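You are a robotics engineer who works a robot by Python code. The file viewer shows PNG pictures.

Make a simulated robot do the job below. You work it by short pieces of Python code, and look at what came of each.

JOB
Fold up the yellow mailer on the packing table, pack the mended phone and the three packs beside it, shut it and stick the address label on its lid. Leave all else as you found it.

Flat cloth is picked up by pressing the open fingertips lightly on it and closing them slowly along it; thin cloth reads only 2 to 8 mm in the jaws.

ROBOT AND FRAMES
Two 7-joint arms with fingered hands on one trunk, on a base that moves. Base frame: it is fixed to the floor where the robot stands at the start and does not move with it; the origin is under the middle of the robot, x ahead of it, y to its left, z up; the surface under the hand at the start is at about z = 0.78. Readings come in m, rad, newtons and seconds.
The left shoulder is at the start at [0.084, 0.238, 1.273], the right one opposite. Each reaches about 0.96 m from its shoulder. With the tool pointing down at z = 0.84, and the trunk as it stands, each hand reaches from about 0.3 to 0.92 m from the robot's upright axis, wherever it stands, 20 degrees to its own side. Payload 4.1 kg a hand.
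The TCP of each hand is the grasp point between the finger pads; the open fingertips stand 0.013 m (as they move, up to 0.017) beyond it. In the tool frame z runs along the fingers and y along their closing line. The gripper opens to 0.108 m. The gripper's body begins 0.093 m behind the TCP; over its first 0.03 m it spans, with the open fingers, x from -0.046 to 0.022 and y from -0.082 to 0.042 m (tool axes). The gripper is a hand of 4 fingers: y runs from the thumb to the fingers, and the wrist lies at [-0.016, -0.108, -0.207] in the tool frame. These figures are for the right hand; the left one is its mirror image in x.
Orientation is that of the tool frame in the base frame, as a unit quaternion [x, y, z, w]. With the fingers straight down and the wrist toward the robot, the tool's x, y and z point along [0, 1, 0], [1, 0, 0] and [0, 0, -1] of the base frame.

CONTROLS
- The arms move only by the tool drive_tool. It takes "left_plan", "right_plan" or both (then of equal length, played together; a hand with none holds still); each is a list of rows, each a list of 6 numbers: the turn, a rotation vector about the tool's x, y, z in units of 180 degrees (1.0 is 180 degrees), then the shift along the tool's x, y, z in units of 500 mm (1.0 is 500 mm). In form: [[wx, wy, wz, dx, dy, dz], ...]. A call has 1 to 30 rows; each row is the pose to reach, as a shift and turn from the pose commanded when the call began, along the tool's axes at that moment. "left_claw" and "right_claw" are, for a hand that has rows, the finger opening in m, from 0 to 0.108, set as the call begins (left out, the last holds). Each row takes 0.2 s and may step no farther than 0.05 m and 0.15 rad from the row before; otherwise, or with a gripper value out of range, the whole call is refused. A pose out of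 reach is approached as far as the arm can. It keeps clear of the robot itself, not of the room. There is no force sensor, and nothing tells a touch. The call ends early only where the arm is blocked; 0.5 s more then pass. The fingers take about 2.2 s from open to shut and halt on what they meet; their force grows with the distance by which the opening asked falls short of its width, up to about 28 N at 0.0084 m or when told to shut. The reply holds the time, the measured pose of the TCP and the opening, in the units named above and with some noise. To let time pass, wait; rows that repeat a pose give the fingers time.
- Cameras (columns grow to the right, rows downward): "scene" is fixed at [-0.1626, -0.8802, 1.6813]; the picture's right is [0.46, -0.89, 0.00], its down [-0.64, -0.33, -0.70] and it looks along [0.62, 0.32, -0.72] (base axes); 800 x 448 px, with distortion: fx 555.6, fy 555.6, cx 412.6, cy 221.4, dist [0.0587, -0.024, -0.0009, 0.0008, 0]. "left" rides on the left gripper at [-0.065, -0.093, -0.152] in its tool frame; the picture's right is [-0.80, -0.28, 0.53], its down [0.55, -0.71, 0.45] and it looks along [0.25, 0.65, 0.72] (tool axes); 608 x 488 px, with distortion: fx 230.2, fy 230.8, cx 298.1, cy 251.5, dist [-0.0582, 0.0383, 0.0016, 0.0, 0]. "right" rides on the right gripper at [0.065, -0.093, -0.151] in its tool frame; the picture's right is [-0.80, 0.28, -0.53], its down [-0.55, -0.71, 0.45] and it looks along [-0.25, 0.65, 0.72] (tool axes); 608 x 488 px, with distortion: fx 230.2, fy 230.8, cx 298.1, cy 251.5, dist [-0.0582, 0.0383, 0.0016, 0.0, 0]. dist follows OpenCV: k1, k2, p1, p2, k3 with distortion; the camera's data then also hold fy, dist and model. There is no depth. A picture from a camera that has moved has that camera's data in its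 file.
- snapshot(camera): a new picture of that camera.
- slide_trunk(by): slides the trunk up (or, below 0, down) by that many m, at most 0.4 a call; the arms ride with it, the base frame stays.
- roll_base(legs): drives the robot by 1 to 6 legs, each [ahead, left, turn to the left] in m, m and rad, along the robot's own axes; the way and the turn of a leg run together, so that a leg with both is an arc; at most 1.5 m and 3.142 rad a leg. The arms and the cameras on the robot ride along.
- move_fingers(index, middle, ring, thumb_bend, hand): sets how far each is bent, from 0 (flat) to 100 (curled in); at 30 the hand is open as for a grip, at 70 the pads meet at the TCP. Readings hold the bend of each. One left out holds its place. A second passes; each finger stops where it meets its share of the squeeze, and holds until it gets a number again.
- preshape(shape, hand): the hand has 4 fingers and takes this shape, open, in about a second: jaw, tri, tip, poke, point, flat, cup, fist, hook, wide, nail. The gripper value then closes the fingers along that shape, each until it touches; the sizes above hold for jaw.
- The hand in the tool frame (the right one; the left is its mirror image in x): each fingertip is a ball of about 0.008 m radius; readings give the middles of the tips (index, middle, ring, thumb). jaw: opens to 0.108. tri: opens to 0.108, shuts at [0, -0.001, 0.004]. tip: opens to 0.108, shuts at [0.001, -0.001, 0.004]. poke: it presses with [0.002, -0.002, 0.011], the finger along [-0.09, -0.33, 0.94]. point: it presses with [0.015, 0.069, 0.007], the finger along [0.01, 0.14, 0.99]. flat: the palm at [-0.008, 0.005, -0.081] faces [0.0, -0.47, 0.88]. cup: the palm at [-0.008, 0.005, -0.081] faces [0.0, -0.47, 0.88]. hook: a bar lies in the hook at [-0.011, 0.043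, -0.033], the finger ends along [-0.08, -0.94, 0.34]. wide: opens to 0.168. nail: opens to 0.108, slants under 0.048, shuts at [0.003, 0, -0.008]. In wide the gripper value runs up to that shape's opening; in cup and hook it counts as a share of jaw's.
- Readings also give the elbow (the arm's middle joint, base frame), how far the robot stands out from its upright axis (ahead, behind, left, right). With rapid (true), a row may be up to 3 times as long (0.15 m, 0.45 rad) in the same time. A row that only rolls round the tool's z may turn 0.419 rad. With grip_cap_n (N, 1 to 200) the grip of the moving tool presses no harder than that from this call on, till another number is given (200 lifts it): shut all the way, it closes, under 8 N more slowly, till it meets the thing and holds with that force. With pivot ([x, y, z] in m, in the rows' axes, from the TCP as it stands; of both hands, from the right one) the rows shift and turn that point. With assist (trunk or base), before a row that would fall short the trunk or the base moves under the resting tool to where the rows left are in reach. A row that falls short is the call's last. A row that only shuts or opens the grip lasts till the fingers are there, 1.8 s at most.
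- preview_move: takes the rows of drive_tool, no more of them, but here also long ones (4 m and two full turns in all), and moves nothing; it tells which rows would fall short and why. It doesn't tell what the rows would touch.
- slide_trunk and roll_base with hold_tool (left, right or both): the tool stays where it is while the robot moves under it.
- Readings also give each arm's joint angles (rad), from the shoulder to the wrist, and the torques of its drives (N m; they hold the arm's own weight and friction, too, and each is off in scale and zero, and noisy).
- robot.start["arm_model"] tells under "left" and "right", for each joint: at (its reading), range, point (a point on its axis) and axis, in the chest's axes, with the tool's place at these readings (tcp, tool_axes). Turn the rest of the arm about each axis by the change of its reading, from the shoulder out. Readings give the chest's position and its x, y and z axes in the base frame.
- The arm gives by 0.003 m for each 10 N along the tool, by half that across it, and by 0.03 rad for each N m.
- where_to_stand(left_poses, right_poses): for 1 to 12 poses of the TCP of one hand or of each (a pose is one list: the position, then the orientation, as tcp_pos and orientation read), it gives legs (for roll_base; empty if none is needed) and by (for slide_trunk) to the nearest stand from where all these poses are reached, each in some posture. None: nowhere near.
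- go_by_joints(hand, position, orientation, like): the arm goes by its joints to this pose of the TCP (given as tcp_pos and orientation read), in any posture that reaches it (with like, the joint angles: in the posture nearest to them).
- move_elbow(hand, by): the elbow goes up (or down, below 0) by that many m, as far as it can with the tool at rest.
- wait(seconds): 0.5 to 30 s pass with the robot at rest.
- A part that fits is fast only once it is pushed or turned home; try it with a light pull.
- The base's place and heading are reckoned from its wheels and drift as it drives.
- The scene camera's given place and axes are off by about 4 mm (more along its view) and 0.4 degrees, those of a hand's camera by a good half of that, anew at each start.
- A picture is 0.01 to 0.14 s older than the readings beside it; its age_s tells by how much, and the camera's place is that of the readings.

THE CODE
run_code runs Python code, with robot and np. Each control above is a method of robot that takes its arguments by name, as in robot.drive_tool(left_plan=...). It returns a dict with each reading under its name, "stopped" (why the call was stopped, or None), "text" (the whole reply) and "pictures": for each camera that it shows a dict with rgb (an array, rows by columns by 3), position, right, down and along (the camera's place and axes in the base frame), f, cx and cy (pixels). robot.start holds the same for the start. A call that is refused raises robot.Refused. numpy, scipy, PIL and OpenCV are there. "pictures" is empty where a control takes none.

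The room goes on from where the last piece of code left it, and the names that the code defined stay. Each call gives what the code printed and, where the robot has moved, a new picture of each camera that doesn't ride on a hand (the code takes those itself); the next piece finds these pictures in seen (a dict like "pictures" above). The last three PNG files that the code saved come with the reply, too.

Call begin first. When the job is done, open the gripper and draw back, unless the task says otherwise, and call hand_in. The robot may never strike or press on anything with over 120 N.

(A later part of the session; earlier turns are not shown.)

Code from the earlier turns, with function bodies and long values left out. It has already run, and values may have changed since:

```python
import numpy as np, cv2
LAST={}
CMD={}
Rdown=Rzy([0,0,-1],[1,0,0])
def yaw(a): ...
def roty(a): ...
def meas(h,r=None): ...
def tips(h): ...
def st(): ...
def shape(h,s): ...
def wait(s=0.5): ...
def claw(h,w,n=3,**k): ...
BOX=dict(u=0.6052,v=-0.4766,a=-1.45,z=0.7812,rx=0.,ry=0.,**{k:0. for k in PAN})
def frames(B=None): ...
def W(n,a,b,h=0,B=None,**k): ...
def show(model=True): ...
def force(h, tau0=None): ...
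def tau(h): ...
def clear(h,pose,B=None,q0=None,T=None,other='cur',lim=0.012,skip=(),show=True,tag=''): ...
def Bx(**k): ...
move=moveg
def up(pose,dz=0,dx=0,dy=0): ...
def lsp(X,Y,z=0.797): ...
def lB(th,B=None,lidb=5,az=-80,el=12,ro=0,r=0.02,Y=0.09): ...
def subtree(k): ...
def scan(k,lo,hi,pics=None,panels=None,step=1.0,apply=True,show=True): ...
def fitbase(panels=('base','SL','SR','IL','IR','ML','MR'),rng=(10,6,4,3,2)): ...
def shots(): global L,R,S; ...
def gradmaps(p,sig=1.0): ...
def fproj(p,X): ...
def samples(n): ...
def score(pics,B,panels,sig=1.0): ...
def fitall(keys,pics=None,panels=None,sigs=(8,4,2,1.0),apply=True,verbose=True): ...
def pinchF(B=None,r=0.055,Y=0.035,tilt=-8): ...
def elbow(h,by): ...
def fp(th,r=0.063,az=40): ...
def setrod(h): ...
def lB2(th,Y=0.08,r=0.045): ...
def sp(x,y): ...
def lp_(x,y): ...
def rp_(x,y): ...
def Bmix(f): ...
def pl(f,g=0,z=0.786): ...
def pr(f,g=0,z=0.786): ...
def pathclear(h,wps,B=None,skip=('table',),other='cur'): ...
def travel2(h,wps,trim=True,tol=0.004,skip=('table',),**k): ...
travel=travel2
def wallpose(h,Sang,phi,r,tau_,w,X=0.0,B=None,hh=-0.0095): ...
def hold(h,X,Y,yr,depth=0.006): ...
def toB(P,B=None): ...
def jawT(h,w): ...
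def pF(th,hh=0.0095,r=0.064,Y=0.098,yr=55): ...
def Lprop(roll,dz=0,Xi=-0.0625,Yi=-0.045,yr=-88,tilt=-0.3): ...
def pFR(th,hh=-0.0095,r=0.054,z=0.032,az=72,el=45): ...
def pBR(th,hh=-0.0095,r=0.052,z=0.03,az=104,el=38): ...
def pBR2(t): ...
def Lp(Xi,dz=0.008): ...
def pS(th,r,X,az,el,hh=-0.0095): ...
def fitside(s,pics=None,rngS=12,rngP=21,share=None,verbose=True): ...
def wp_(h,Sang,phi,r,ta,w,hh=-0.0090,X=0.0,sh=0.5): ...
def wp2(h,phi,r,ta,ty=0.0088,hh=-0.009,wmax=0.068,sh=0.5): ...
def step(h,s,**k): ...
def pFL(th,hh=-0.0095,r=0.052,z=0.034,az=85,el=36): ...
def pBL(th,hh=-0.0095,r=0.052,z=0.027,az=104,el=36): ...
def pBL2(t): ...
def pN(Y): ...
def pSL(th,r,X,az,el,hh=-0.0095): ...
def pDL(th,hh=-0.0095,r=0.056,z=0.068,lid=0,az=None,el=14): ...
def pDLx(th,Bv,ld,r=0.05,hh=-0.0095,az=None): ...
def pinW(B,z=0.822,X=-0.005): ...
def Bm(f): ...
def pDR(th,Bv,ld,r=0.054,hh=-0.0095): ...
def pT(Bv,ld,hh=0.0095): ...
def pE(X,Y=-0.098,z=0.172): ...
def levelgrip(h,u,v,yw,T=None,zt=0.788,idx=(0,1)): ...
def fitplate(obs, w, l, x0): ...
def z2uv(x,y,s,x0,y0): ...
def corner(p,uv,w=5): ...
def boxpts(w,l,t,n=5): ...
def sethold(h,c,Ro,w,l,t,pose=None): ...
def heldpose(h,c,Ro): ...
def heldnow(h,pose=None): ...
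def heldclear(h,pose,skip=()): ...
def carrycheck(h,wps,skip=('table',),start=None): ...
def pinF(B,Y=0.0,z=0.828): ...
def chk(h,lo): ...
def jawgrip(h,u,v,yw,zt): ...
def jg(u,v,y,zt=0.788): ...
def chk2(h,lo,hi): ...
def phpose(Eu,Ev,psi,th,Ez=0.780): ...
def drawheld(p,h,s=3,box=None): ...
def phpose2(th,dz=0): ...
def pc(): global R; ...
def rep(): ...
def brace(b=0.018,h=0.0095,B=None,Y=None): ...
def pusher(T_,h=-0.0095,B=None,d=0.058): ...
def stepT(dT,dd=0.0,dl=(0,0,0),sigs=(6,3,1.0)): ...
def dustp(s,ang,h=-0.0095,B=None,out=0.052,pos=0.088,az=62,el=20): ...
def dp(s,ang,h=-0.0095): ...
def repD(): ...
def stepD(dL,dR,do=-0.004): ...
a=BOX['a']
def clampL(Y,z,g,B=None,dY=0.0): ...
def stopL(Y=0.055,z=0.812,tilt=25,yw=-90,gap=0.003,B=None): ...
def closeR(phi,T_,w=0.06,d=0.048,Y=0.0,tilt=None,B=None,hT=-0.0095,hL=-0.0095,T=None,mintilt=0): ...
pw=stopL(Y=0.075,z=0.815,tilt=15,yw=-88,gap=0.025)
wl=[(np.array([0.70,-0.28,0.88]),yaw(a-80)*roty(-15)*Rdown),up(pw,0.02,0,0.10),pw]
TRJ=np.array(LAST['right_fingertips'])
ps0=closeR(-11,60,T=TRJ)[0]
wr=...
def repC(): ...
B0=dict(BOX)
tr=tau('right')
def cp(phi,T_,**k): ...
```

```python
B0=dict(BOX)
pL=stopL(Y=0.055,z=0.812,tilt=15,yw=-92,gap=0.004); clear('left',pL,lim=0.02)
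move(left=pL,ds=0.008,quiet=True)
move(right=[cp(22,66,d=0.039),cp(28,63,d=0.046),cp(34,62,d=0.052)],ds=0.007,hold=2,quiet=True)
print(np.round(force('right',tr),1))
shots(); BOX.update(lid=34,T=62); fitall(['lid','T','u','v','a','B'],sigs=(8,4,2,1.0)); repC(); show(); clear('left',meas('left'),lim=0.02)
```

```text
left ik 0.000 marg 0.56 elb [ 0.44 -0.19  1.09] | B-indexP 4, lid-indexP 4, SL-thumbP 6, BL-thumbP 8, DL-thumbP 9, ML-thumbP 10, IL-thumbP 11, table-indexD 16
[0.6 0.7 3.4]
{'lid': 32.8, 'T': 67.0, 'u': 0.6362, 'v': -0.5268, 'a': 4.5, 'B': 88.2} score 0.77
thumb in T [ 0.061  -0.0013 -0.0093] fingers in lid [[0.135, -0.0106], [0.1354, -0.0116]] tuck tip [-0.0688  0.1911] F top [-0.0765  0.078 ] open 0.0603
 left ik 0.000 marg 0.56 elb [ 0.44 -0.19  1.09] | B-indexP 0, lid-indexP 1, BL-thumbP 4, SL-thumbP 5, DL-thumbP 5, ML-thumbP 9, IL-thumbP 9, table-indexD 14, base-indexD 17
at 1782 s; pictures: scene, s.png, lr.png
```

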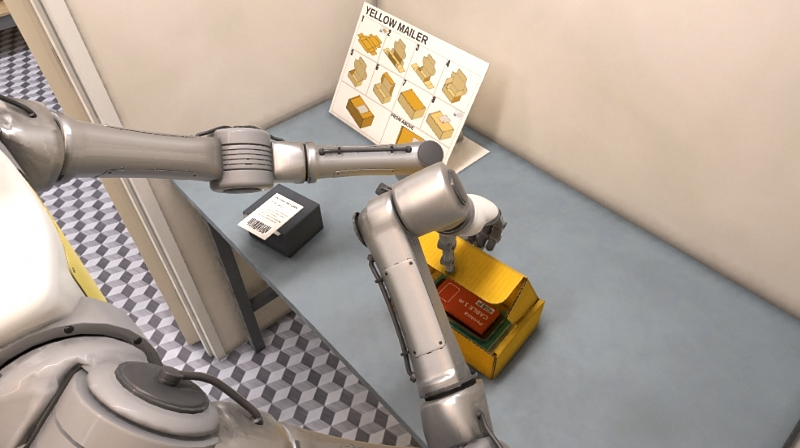

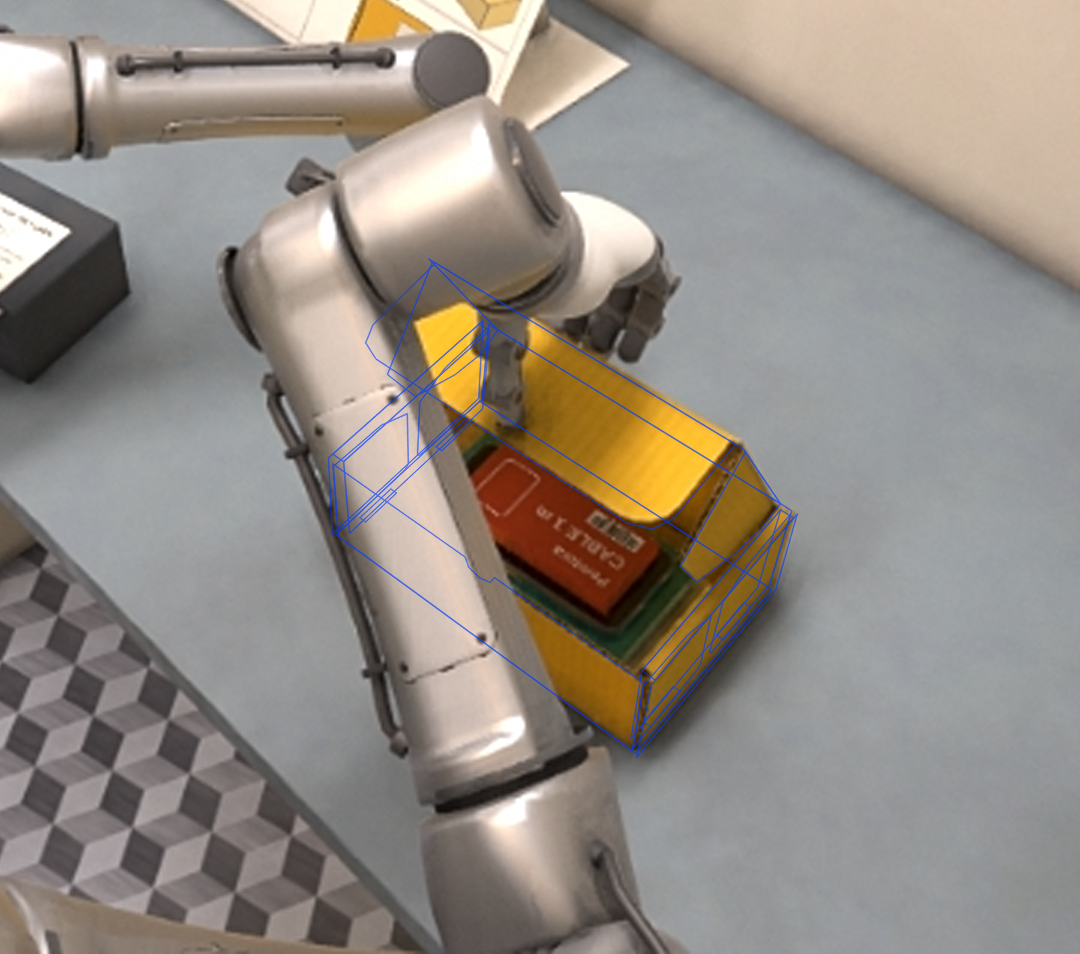

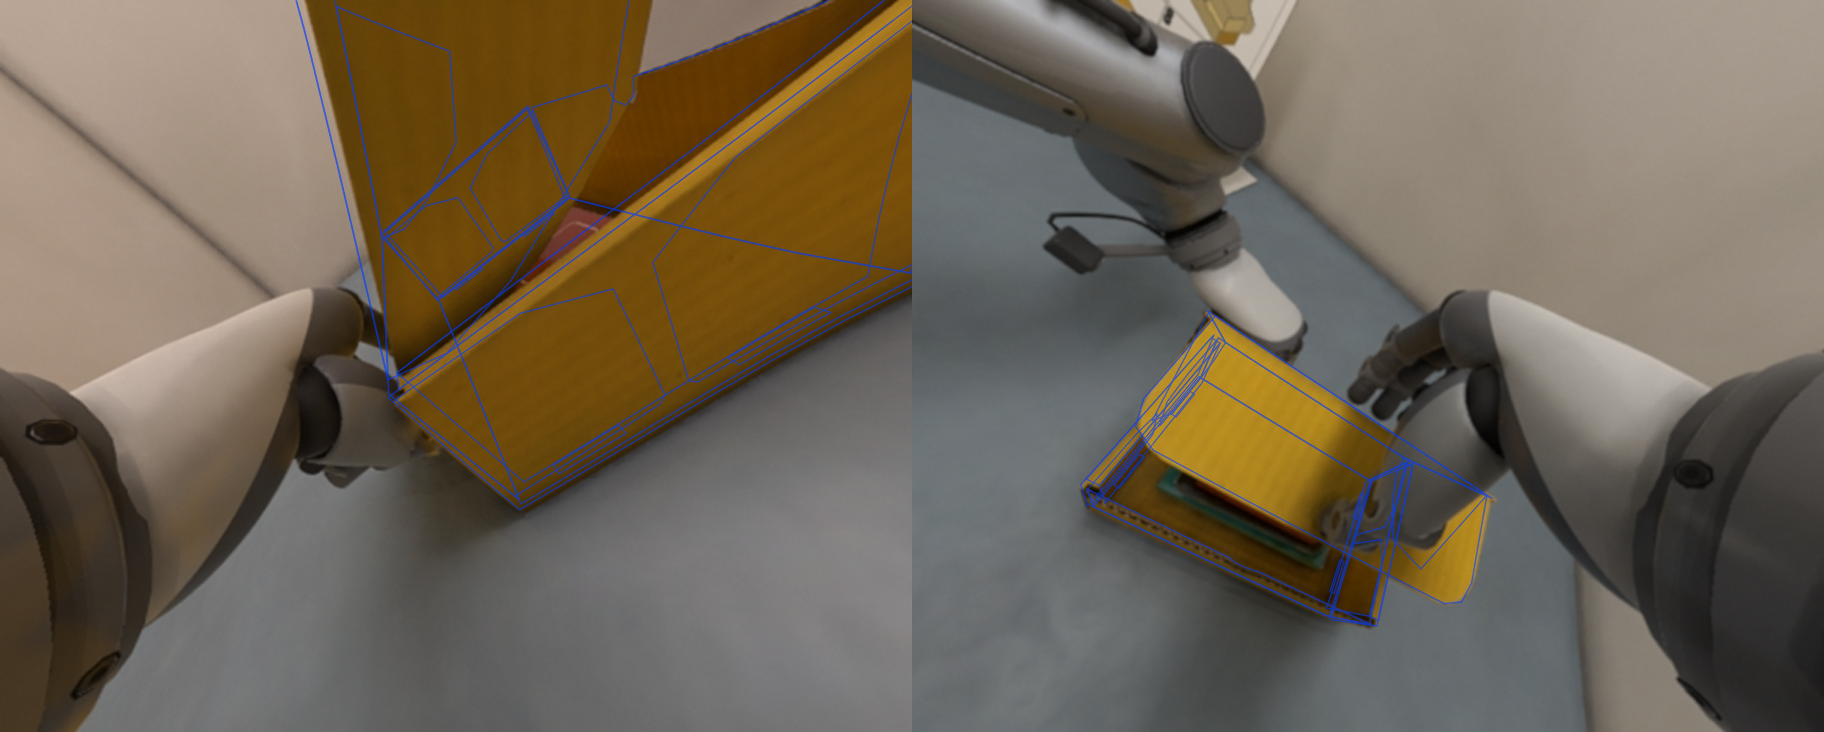

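```python
B0=Bx(B=89.0)
move(right=[cp(34,73,d=0.0595,hL=-0.012),cp(37,80,d=0.058,hL=-0.012),cp(42,90,d=0.056,hL=-0.012)],ds=0.005,dr=0.04,hold=2,quiet=True)
print(np.round(force('right',tr),1))
shots(); BOX.update(lid=44,T=86); fitall(['lid','T','u','v','a','B'],sigs=(8,4,2,1.0)); repC(); show()
```

```text
[4.2 0.  0.2]
{'lid': 39.9, 'T': 88.0, 'u': 0.6357, 'v': -0.5265, 'a': 4.4, 'B': 89.5} score 0.94
thumb in T [ 0.0604 -0.0031 -0.0058] fingers in lid [[0.1199, -0.0076], [0.1205, -0.0087]] tuck tip [-0.0735  0.1446] F top [-0.0765  0.078 ] open 0.0588
at 1785 s; pictures: scene, s.png, lr.png
```

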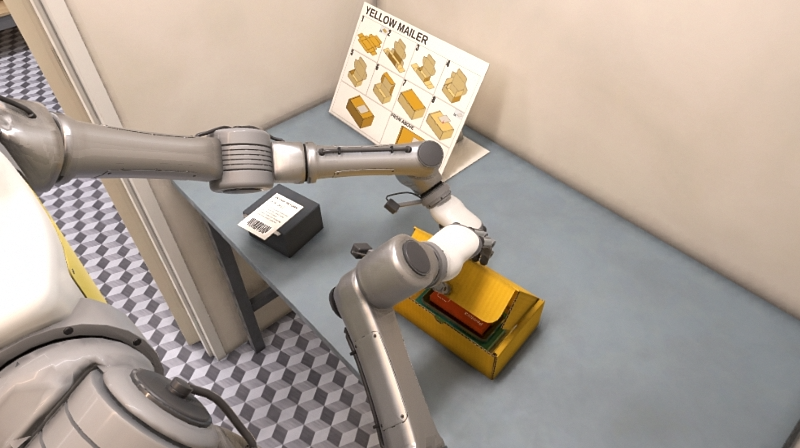

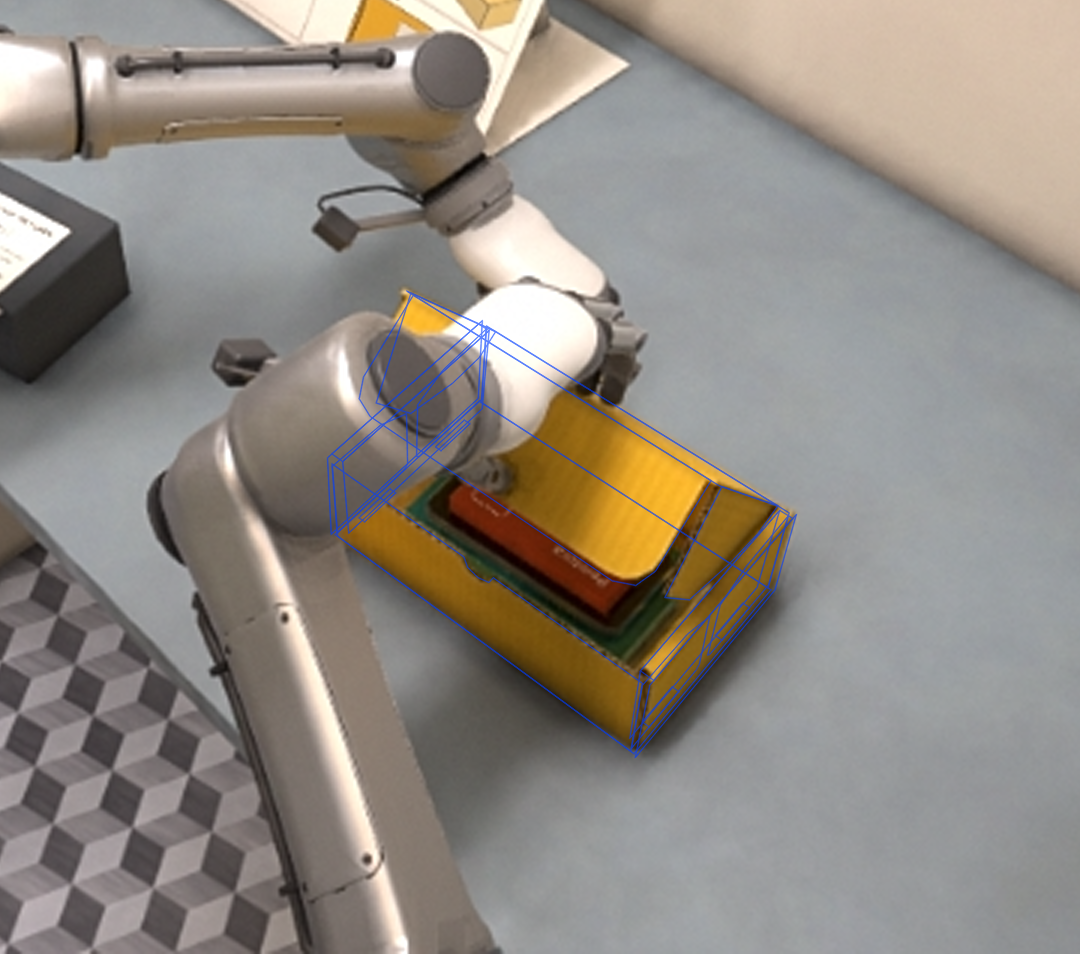

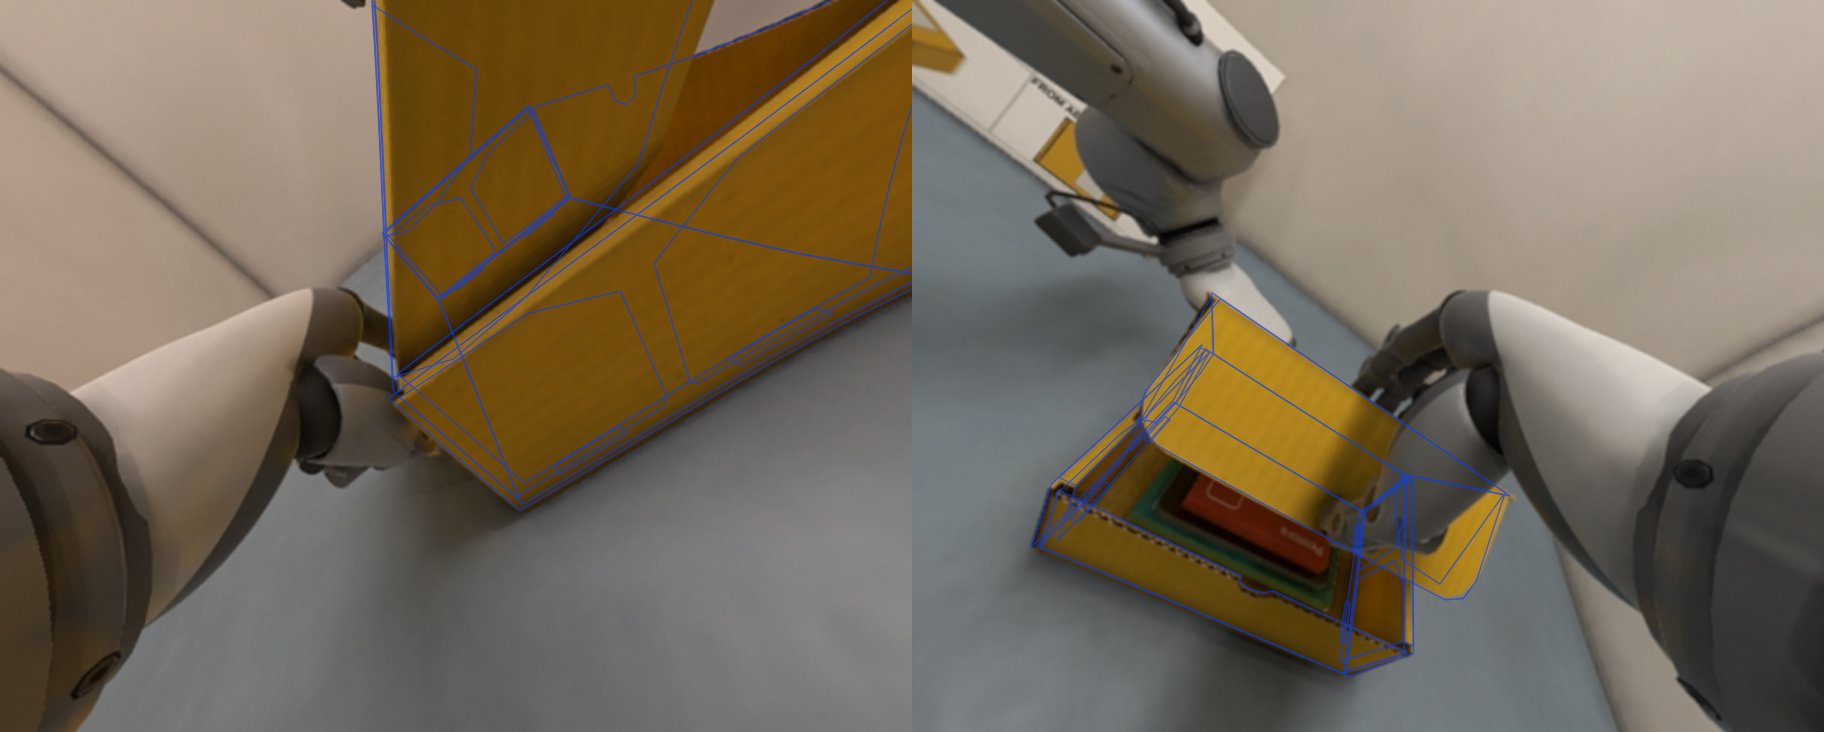

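```python
import inspect
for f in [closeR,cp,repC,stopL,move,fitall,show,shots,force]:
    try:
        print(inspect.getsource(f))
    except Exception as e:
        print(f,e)
print(BOX); print(B0); print(TRJ)
shots(); show()
```

```text
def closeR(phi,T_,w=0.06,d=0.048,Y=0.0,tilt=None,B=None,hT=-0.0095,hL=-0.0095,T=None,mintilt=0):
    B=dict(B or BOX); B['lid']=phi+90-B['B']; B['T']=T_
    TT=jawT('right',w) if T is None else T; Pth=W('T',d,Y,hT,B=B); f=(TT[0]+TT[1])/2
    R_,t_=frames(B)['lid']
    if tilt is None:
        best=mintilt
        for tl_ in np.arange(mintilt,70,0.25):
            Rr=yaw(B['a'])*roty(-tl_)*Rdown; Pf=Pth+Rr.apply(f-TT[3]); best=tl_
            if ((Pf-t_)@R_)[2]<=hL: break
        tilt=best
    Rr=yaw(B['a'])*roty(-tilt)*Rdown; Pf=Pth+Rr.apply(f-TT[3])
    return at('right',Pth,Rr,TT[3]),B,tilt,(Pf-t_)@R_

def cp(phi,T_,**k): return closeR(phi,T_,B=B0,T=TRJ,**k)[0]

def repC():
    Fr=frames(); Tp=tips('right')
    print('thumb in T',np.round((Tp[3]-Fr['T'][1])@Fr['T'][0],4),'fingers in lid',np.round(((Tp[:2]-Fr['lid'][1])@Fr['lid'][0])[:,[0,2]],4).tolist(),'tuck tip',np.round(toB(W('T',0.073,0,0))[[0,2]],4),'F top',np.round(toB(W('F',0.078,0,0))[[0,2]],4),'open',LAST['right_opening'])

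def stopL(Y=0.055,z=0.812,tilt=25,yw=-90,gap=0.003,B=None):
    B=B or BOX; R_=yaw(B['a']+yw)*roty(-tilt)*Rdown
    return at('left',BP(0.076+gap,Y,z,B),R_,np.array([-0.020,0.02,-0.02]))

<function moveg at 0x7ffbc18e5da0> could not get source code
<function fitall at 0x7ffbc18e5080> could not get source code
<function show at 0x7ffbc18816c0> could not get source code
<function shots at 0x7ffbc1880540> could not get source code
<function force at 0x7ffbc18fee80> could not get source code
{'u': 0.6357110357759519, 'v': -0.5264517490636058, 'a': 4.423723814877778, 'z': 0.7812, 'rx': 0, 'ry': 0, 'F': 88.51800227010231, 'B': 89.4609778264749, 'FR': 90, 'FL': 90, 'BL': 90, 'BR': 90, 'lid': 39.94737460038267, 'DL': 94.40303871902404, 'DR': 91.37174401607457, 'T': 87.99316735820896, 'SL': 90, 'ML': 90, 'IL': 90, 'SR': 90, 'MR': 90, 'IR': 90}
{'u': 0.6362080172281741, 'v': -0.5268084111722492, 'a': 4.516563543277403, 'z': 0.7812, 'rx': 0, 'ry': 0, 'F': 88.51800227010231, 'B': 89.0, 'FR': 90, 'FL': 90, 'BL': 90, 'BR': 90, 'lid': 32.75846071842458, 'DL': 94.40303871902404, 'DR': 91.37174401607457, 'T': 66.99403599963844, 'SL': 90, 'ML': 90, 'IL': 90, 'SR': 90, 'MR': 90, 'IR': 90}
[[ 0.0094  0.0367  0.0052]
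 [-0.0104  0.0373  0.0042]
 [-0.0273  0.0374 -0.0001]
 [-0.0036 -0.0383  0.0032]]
at 1785 s; pictures: s.png, lr.png
```

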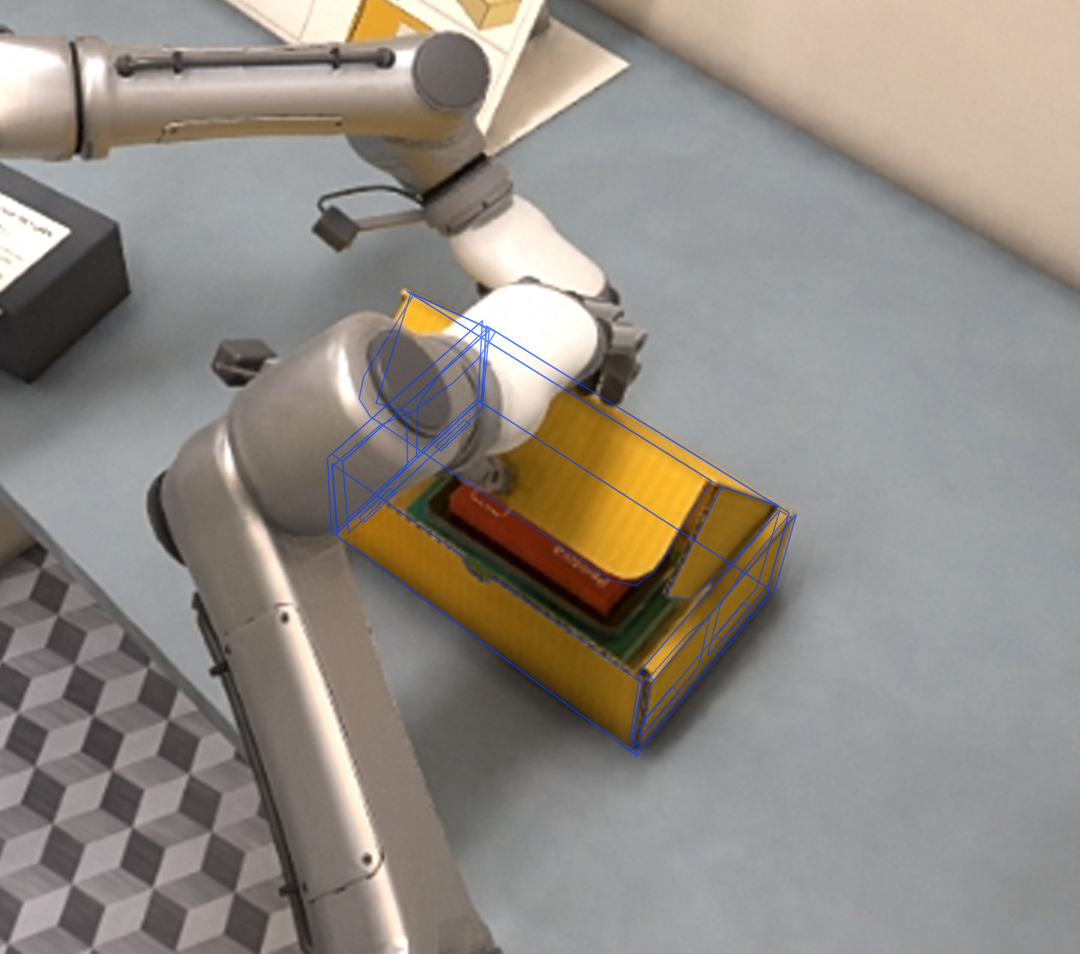

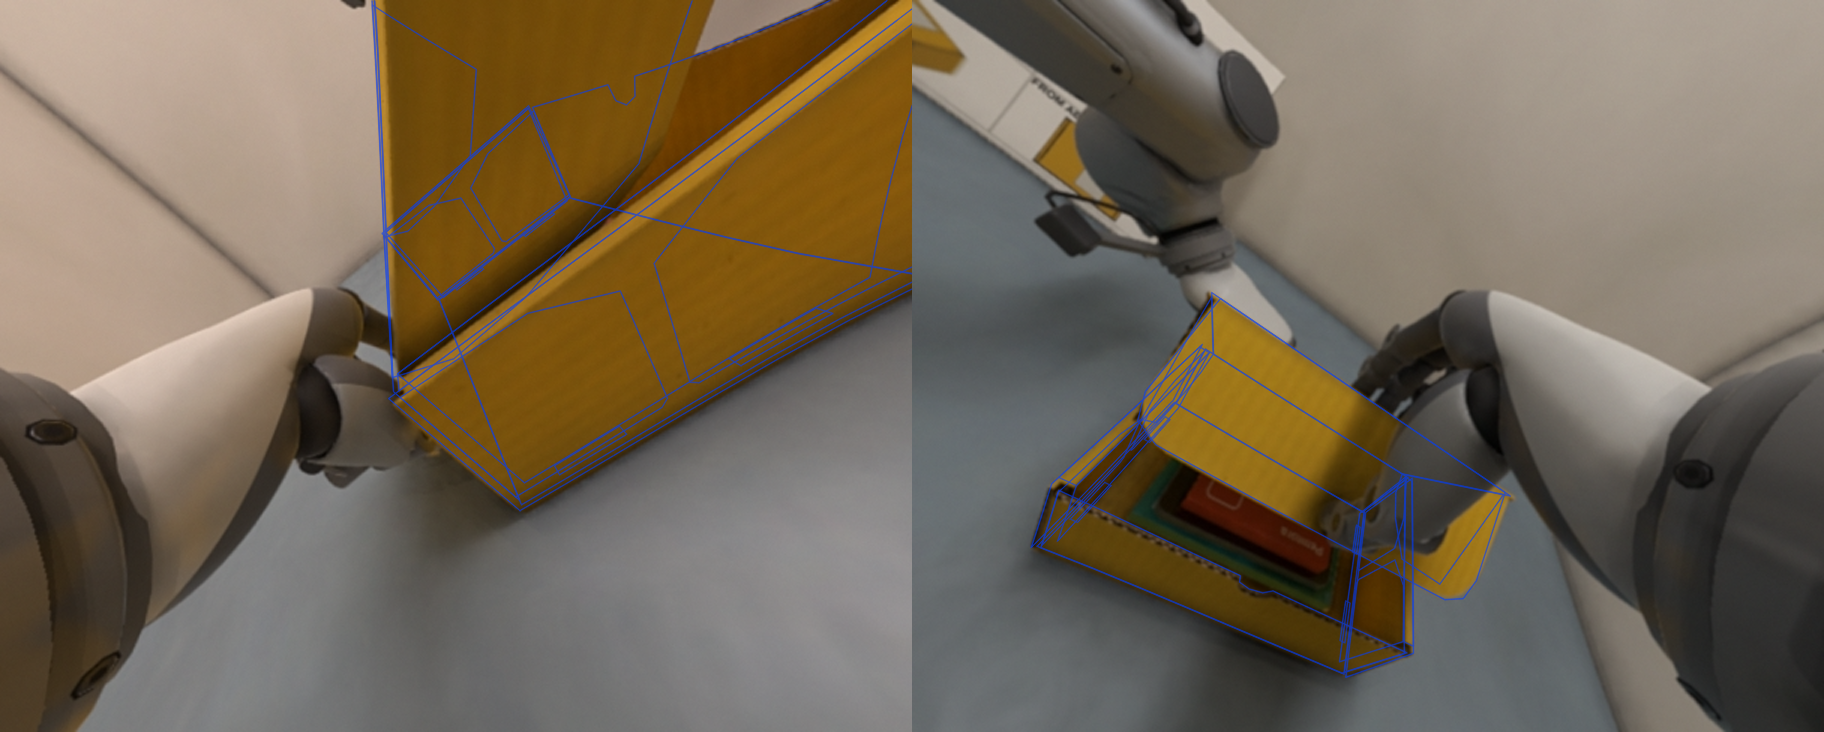

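```python
repC()
print(CMD['right'][0], (yaw(-BOX['a'])*CMD['right'][1]).as_matrix().round(3))
for phi,T_,d in [(40,88,0.06),(42,90,0.058),(46,95,0.056),(50,101,0.054),(54,105,0.052),(58,106,0.05),(62,106,0.049),(66,106,0.048)]:
    P,Bq,tl,pf=closeR(phi,T_,B=B0,T=TRJ,d=d)
    print(phi,T_,d,np.round(P[0],4),tl,np.round(pf,4),'tip',np.round(toB(W('T',0.073,0,0,B=Bq))[[0,2]],4),'thumb',np.round(toB(W('T',d,0,-0.0095,B=Bq))[[0,2]],4))
print(force('right',tr))
```

```text
thumb in T [ 0.0604 -0.0031 -0.0058] fingers in lid [[0.1199, -0.0076], [0.1205, -0.0087]] tuck tip [-0.0735  0.1446] F top [-0.0765  0.078 ] open 0.0588
[ 0.6037 -0.5258  0.9503] [[-0.002  0.952  0.305]
 [ 1.     0.002  0.   ]
 [ 0.     0.305 -0.952]]
40 88 0.06 [ 0.6023 -0.5259  0.9547] 18.0 [ 0.125   0.0031 -0.0096] tip [-0.0731  0.1431] thumb [-0.0687  0.1586]
42 90 0.058 [ 0.6024 -0.5259  0.9485] 17.0 [ 0.1193  0.0031 -0.0096] tip [-0.0736  0.1359] thumb [-0.0688  0.153 ]
46 95 0.056 [ 0.6016 -0.5259  0.9368] 18.75 [ 0.1118  0.0031 -0.0096] tip [-0.0725  0.1211] thumb [-0.0692  0.1403]
50 101 0.054 [ 0.6028 -0.5258  0.9251] 20.0 [ 0.1031  0.0031 -0.0096] tip [-0.0686  0.1066] thumb [-0.0677  0.1278]
54 105 0.052 [ 0.6033 -0.5258  0.9153] 21.0 [ 0.0964  0.0031 -0.0096] tip [-0.0655  0.0944] thumb [-0.0669  0.1174]
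58 106 0.05 [ 0.602  -0.5259  0.9075] 22.25 [ 0.0931  0.0031 -0.0096] tip [-0.0651  0.0841] thumb [-0.0678  0.1088]
62 106 0.049 [ 0.5995 -0.5261  0.9   ] 25.0 [ 0.0921  0.0031 -0.0095] tip [-0.0651  0.0742] thumb [-0.0694  0.0997]
66 106 0.048 [ 0.5975 -0.5263  0.8924] 28.0 [ 0.0914  0.0031 -0.0097] tip [-0.0645  0.0644] thumb [-0.0704  0.0904]
[4.2025 0.0076 0.1627]
at 1785 s; pictures: none, as the robot has not moved
```

```python
move(right=[cp(44,93,d=0.057),cp(47,97,d=0.055),cp(50,101,d=0.054)],ds=0.005,dr=0.04,hold=2,quiet=True)
shots(); BOX.update(lid=48,T=99); fitall(['lid','T','u','v','a','B'],sigs=(8,4,2,1.0)); repC(); show(); print(force('right',tr))
```

```text
{'lid': 48.1, 'T': 98.9, 'u': 0.6354, 'v': -0.5264, 'a': 4.6, 'B': 90.4} score 0.87
thumb in T [ 0.0589 -0.0018 -0.0052] fingers in lid [[0.1005, -0.0071], [0.1011, -0.0082]] tuck tip [-0.0724  0.1119] F top [-0.0765  0.078 ] open 0.0607
[ 6.1737  0.7495 -0.6001]
at 1786 s; pictures: scene, s.png, lr.png
```

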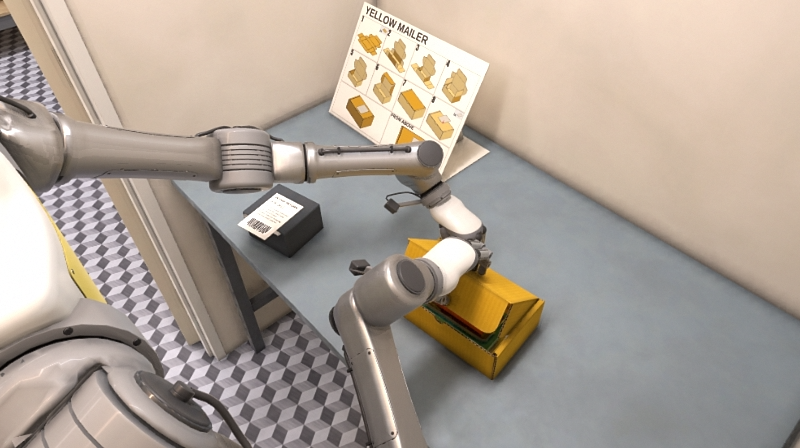

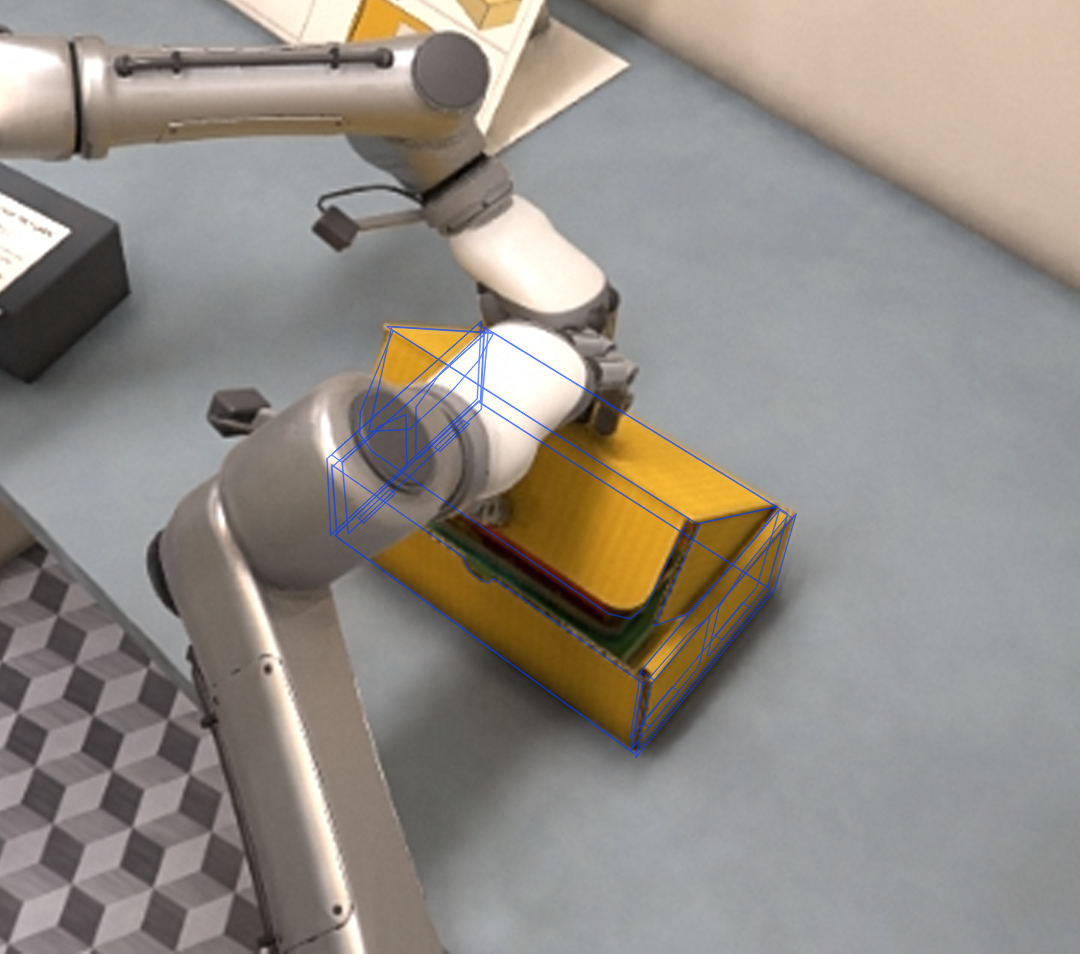

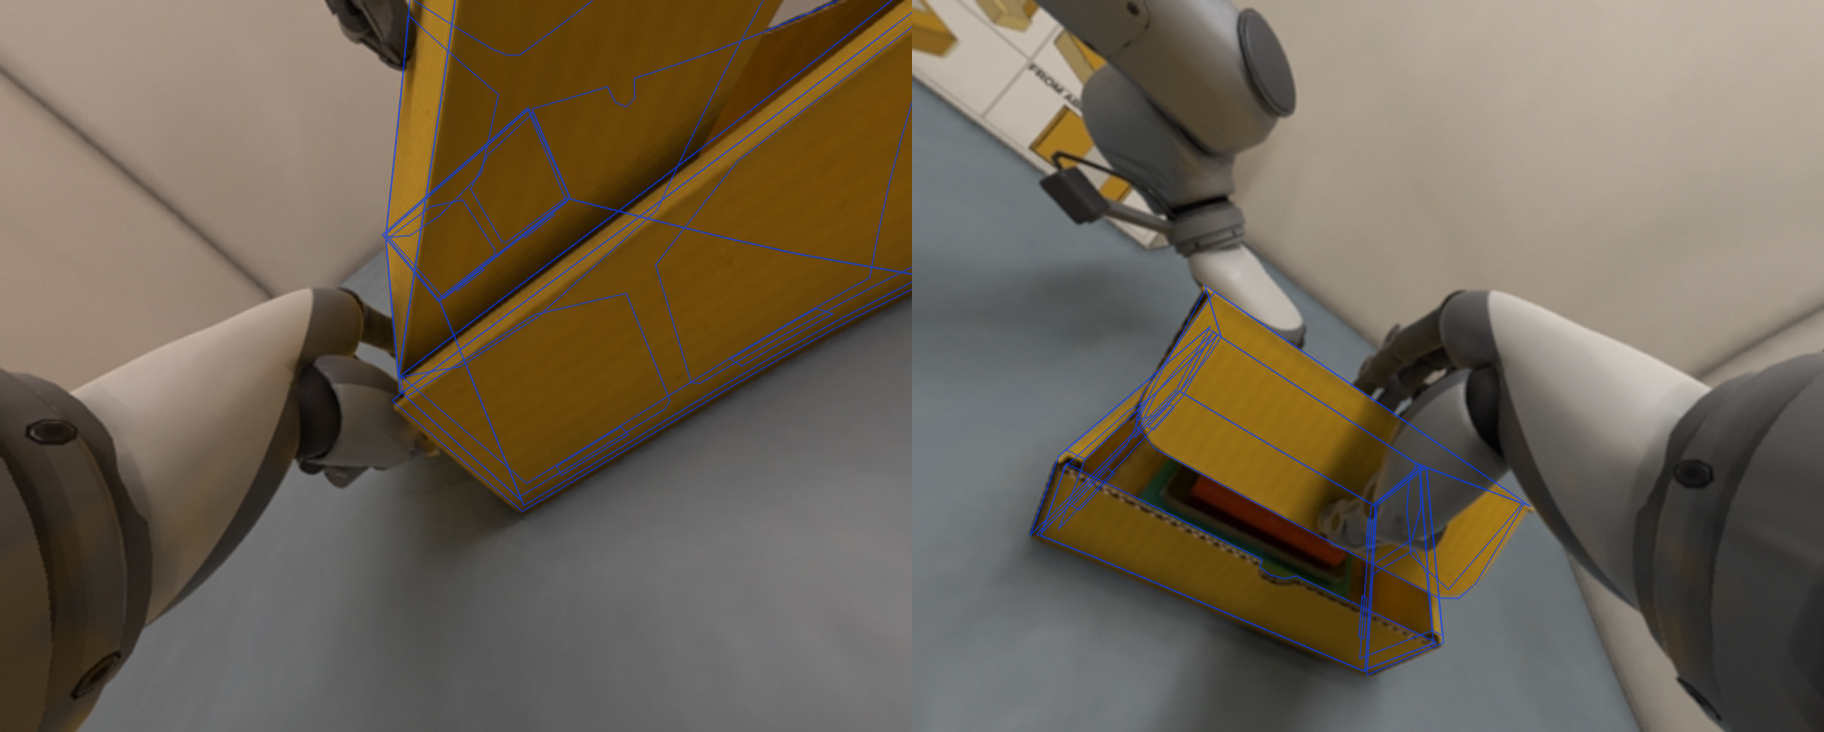

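```python
move(right=[cp(53,105,d=0.051),cp(57,108,d=0.048)],ds=0.005,dr=0.04,hold=2,quiet=True)
shots(); BOX.update(lid=55,T=105); fitall(['lid','T','u','v','a','B'],sigs=(8,4,2,1.0)); repC(); show(); print(force('right',tr))
```

```text
{'lid': 52.8, 'T': 79.0, 'u': 0.6374, 'v': -0.5264, 'a': 5.0, 'B': 90.6} score 0.91
thumb in T [ 0.0545 -0.0017  0.0188] fingers in lid [[0.0882, -0.0074], [0.0897, -0.0063]] tuck tip [-0.0951  0.1144] F top [-0.0765  0.078 ] open 0.0604
[ 8.3892  0.5293 -1.3262]
at 1788 s; pictures: scene, s.png, lr.png
```

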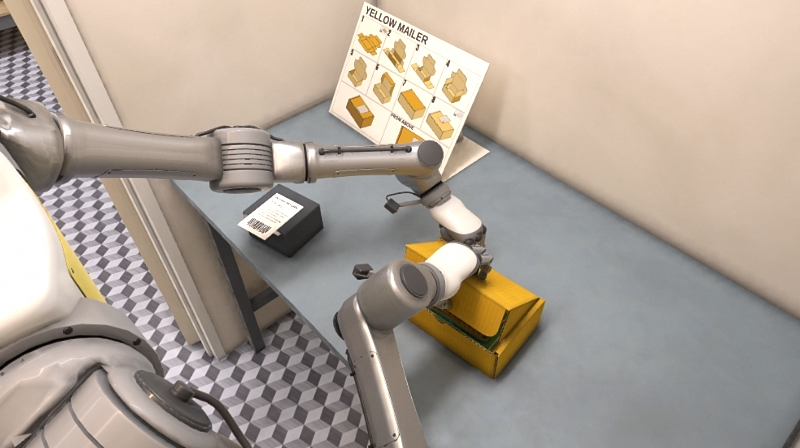

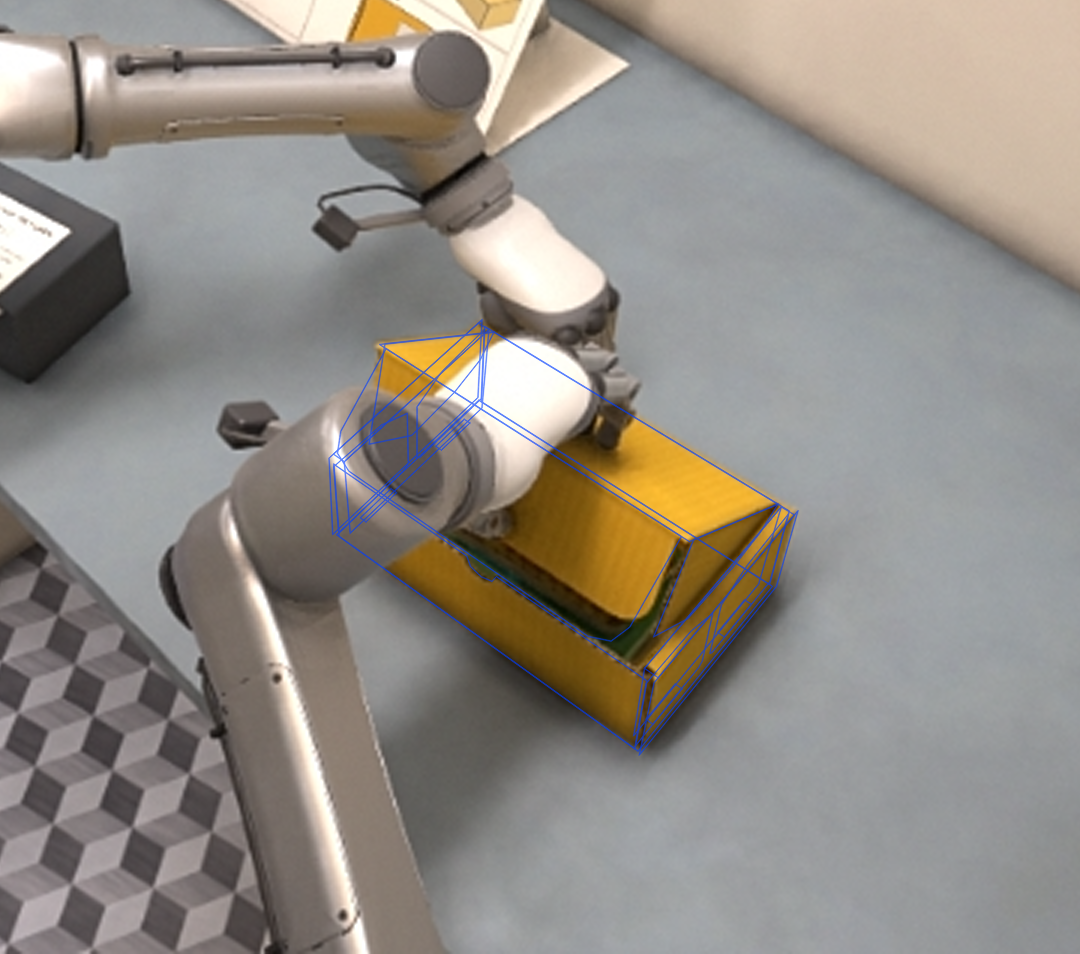

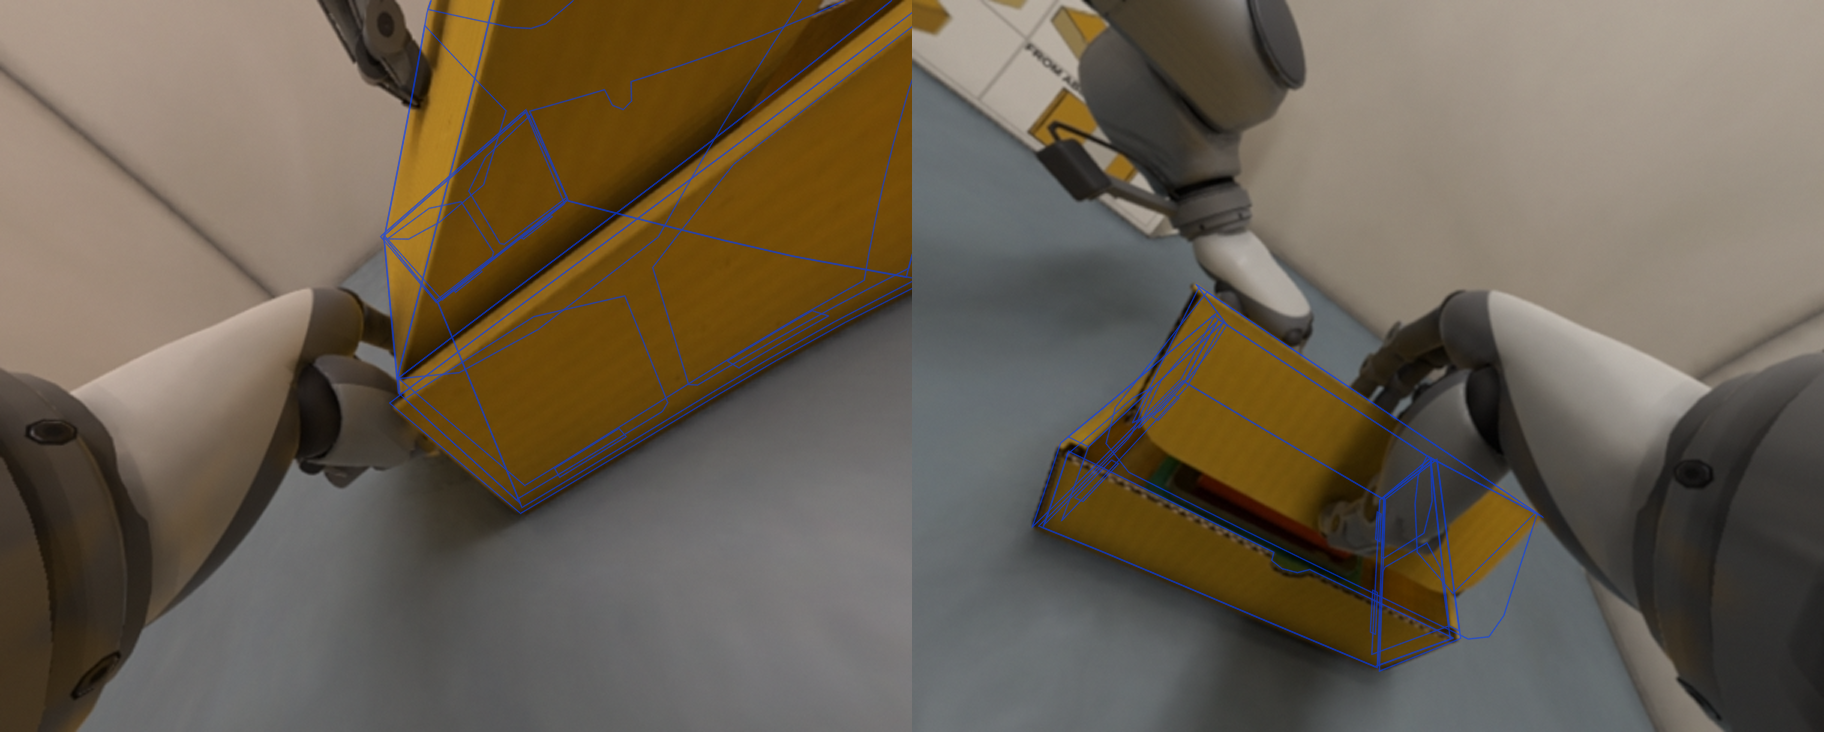

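```python
BOX.update(lid=53.5,T=105); fitall(['lid','T','u','v','a','B'],sigs=(2,1.0)); repC(); show()
```

```text
{'lid': 52.5, 'T': 105.0, 'u': 0.6374, 'v': -0.5264, 'a': 5.0, 'B': 90.8} score 0.91
thumb in T [ 0.0575 -0.0018 -0.0066] fingers in lid [[0.088, -0.0073], [0.0896, -0.0062]] tuck tip [-0.0682  0.0962] F top [-0.0765  0.078 ] open 0.0604
at 1788 s; pictures: s.png, lr.png
```

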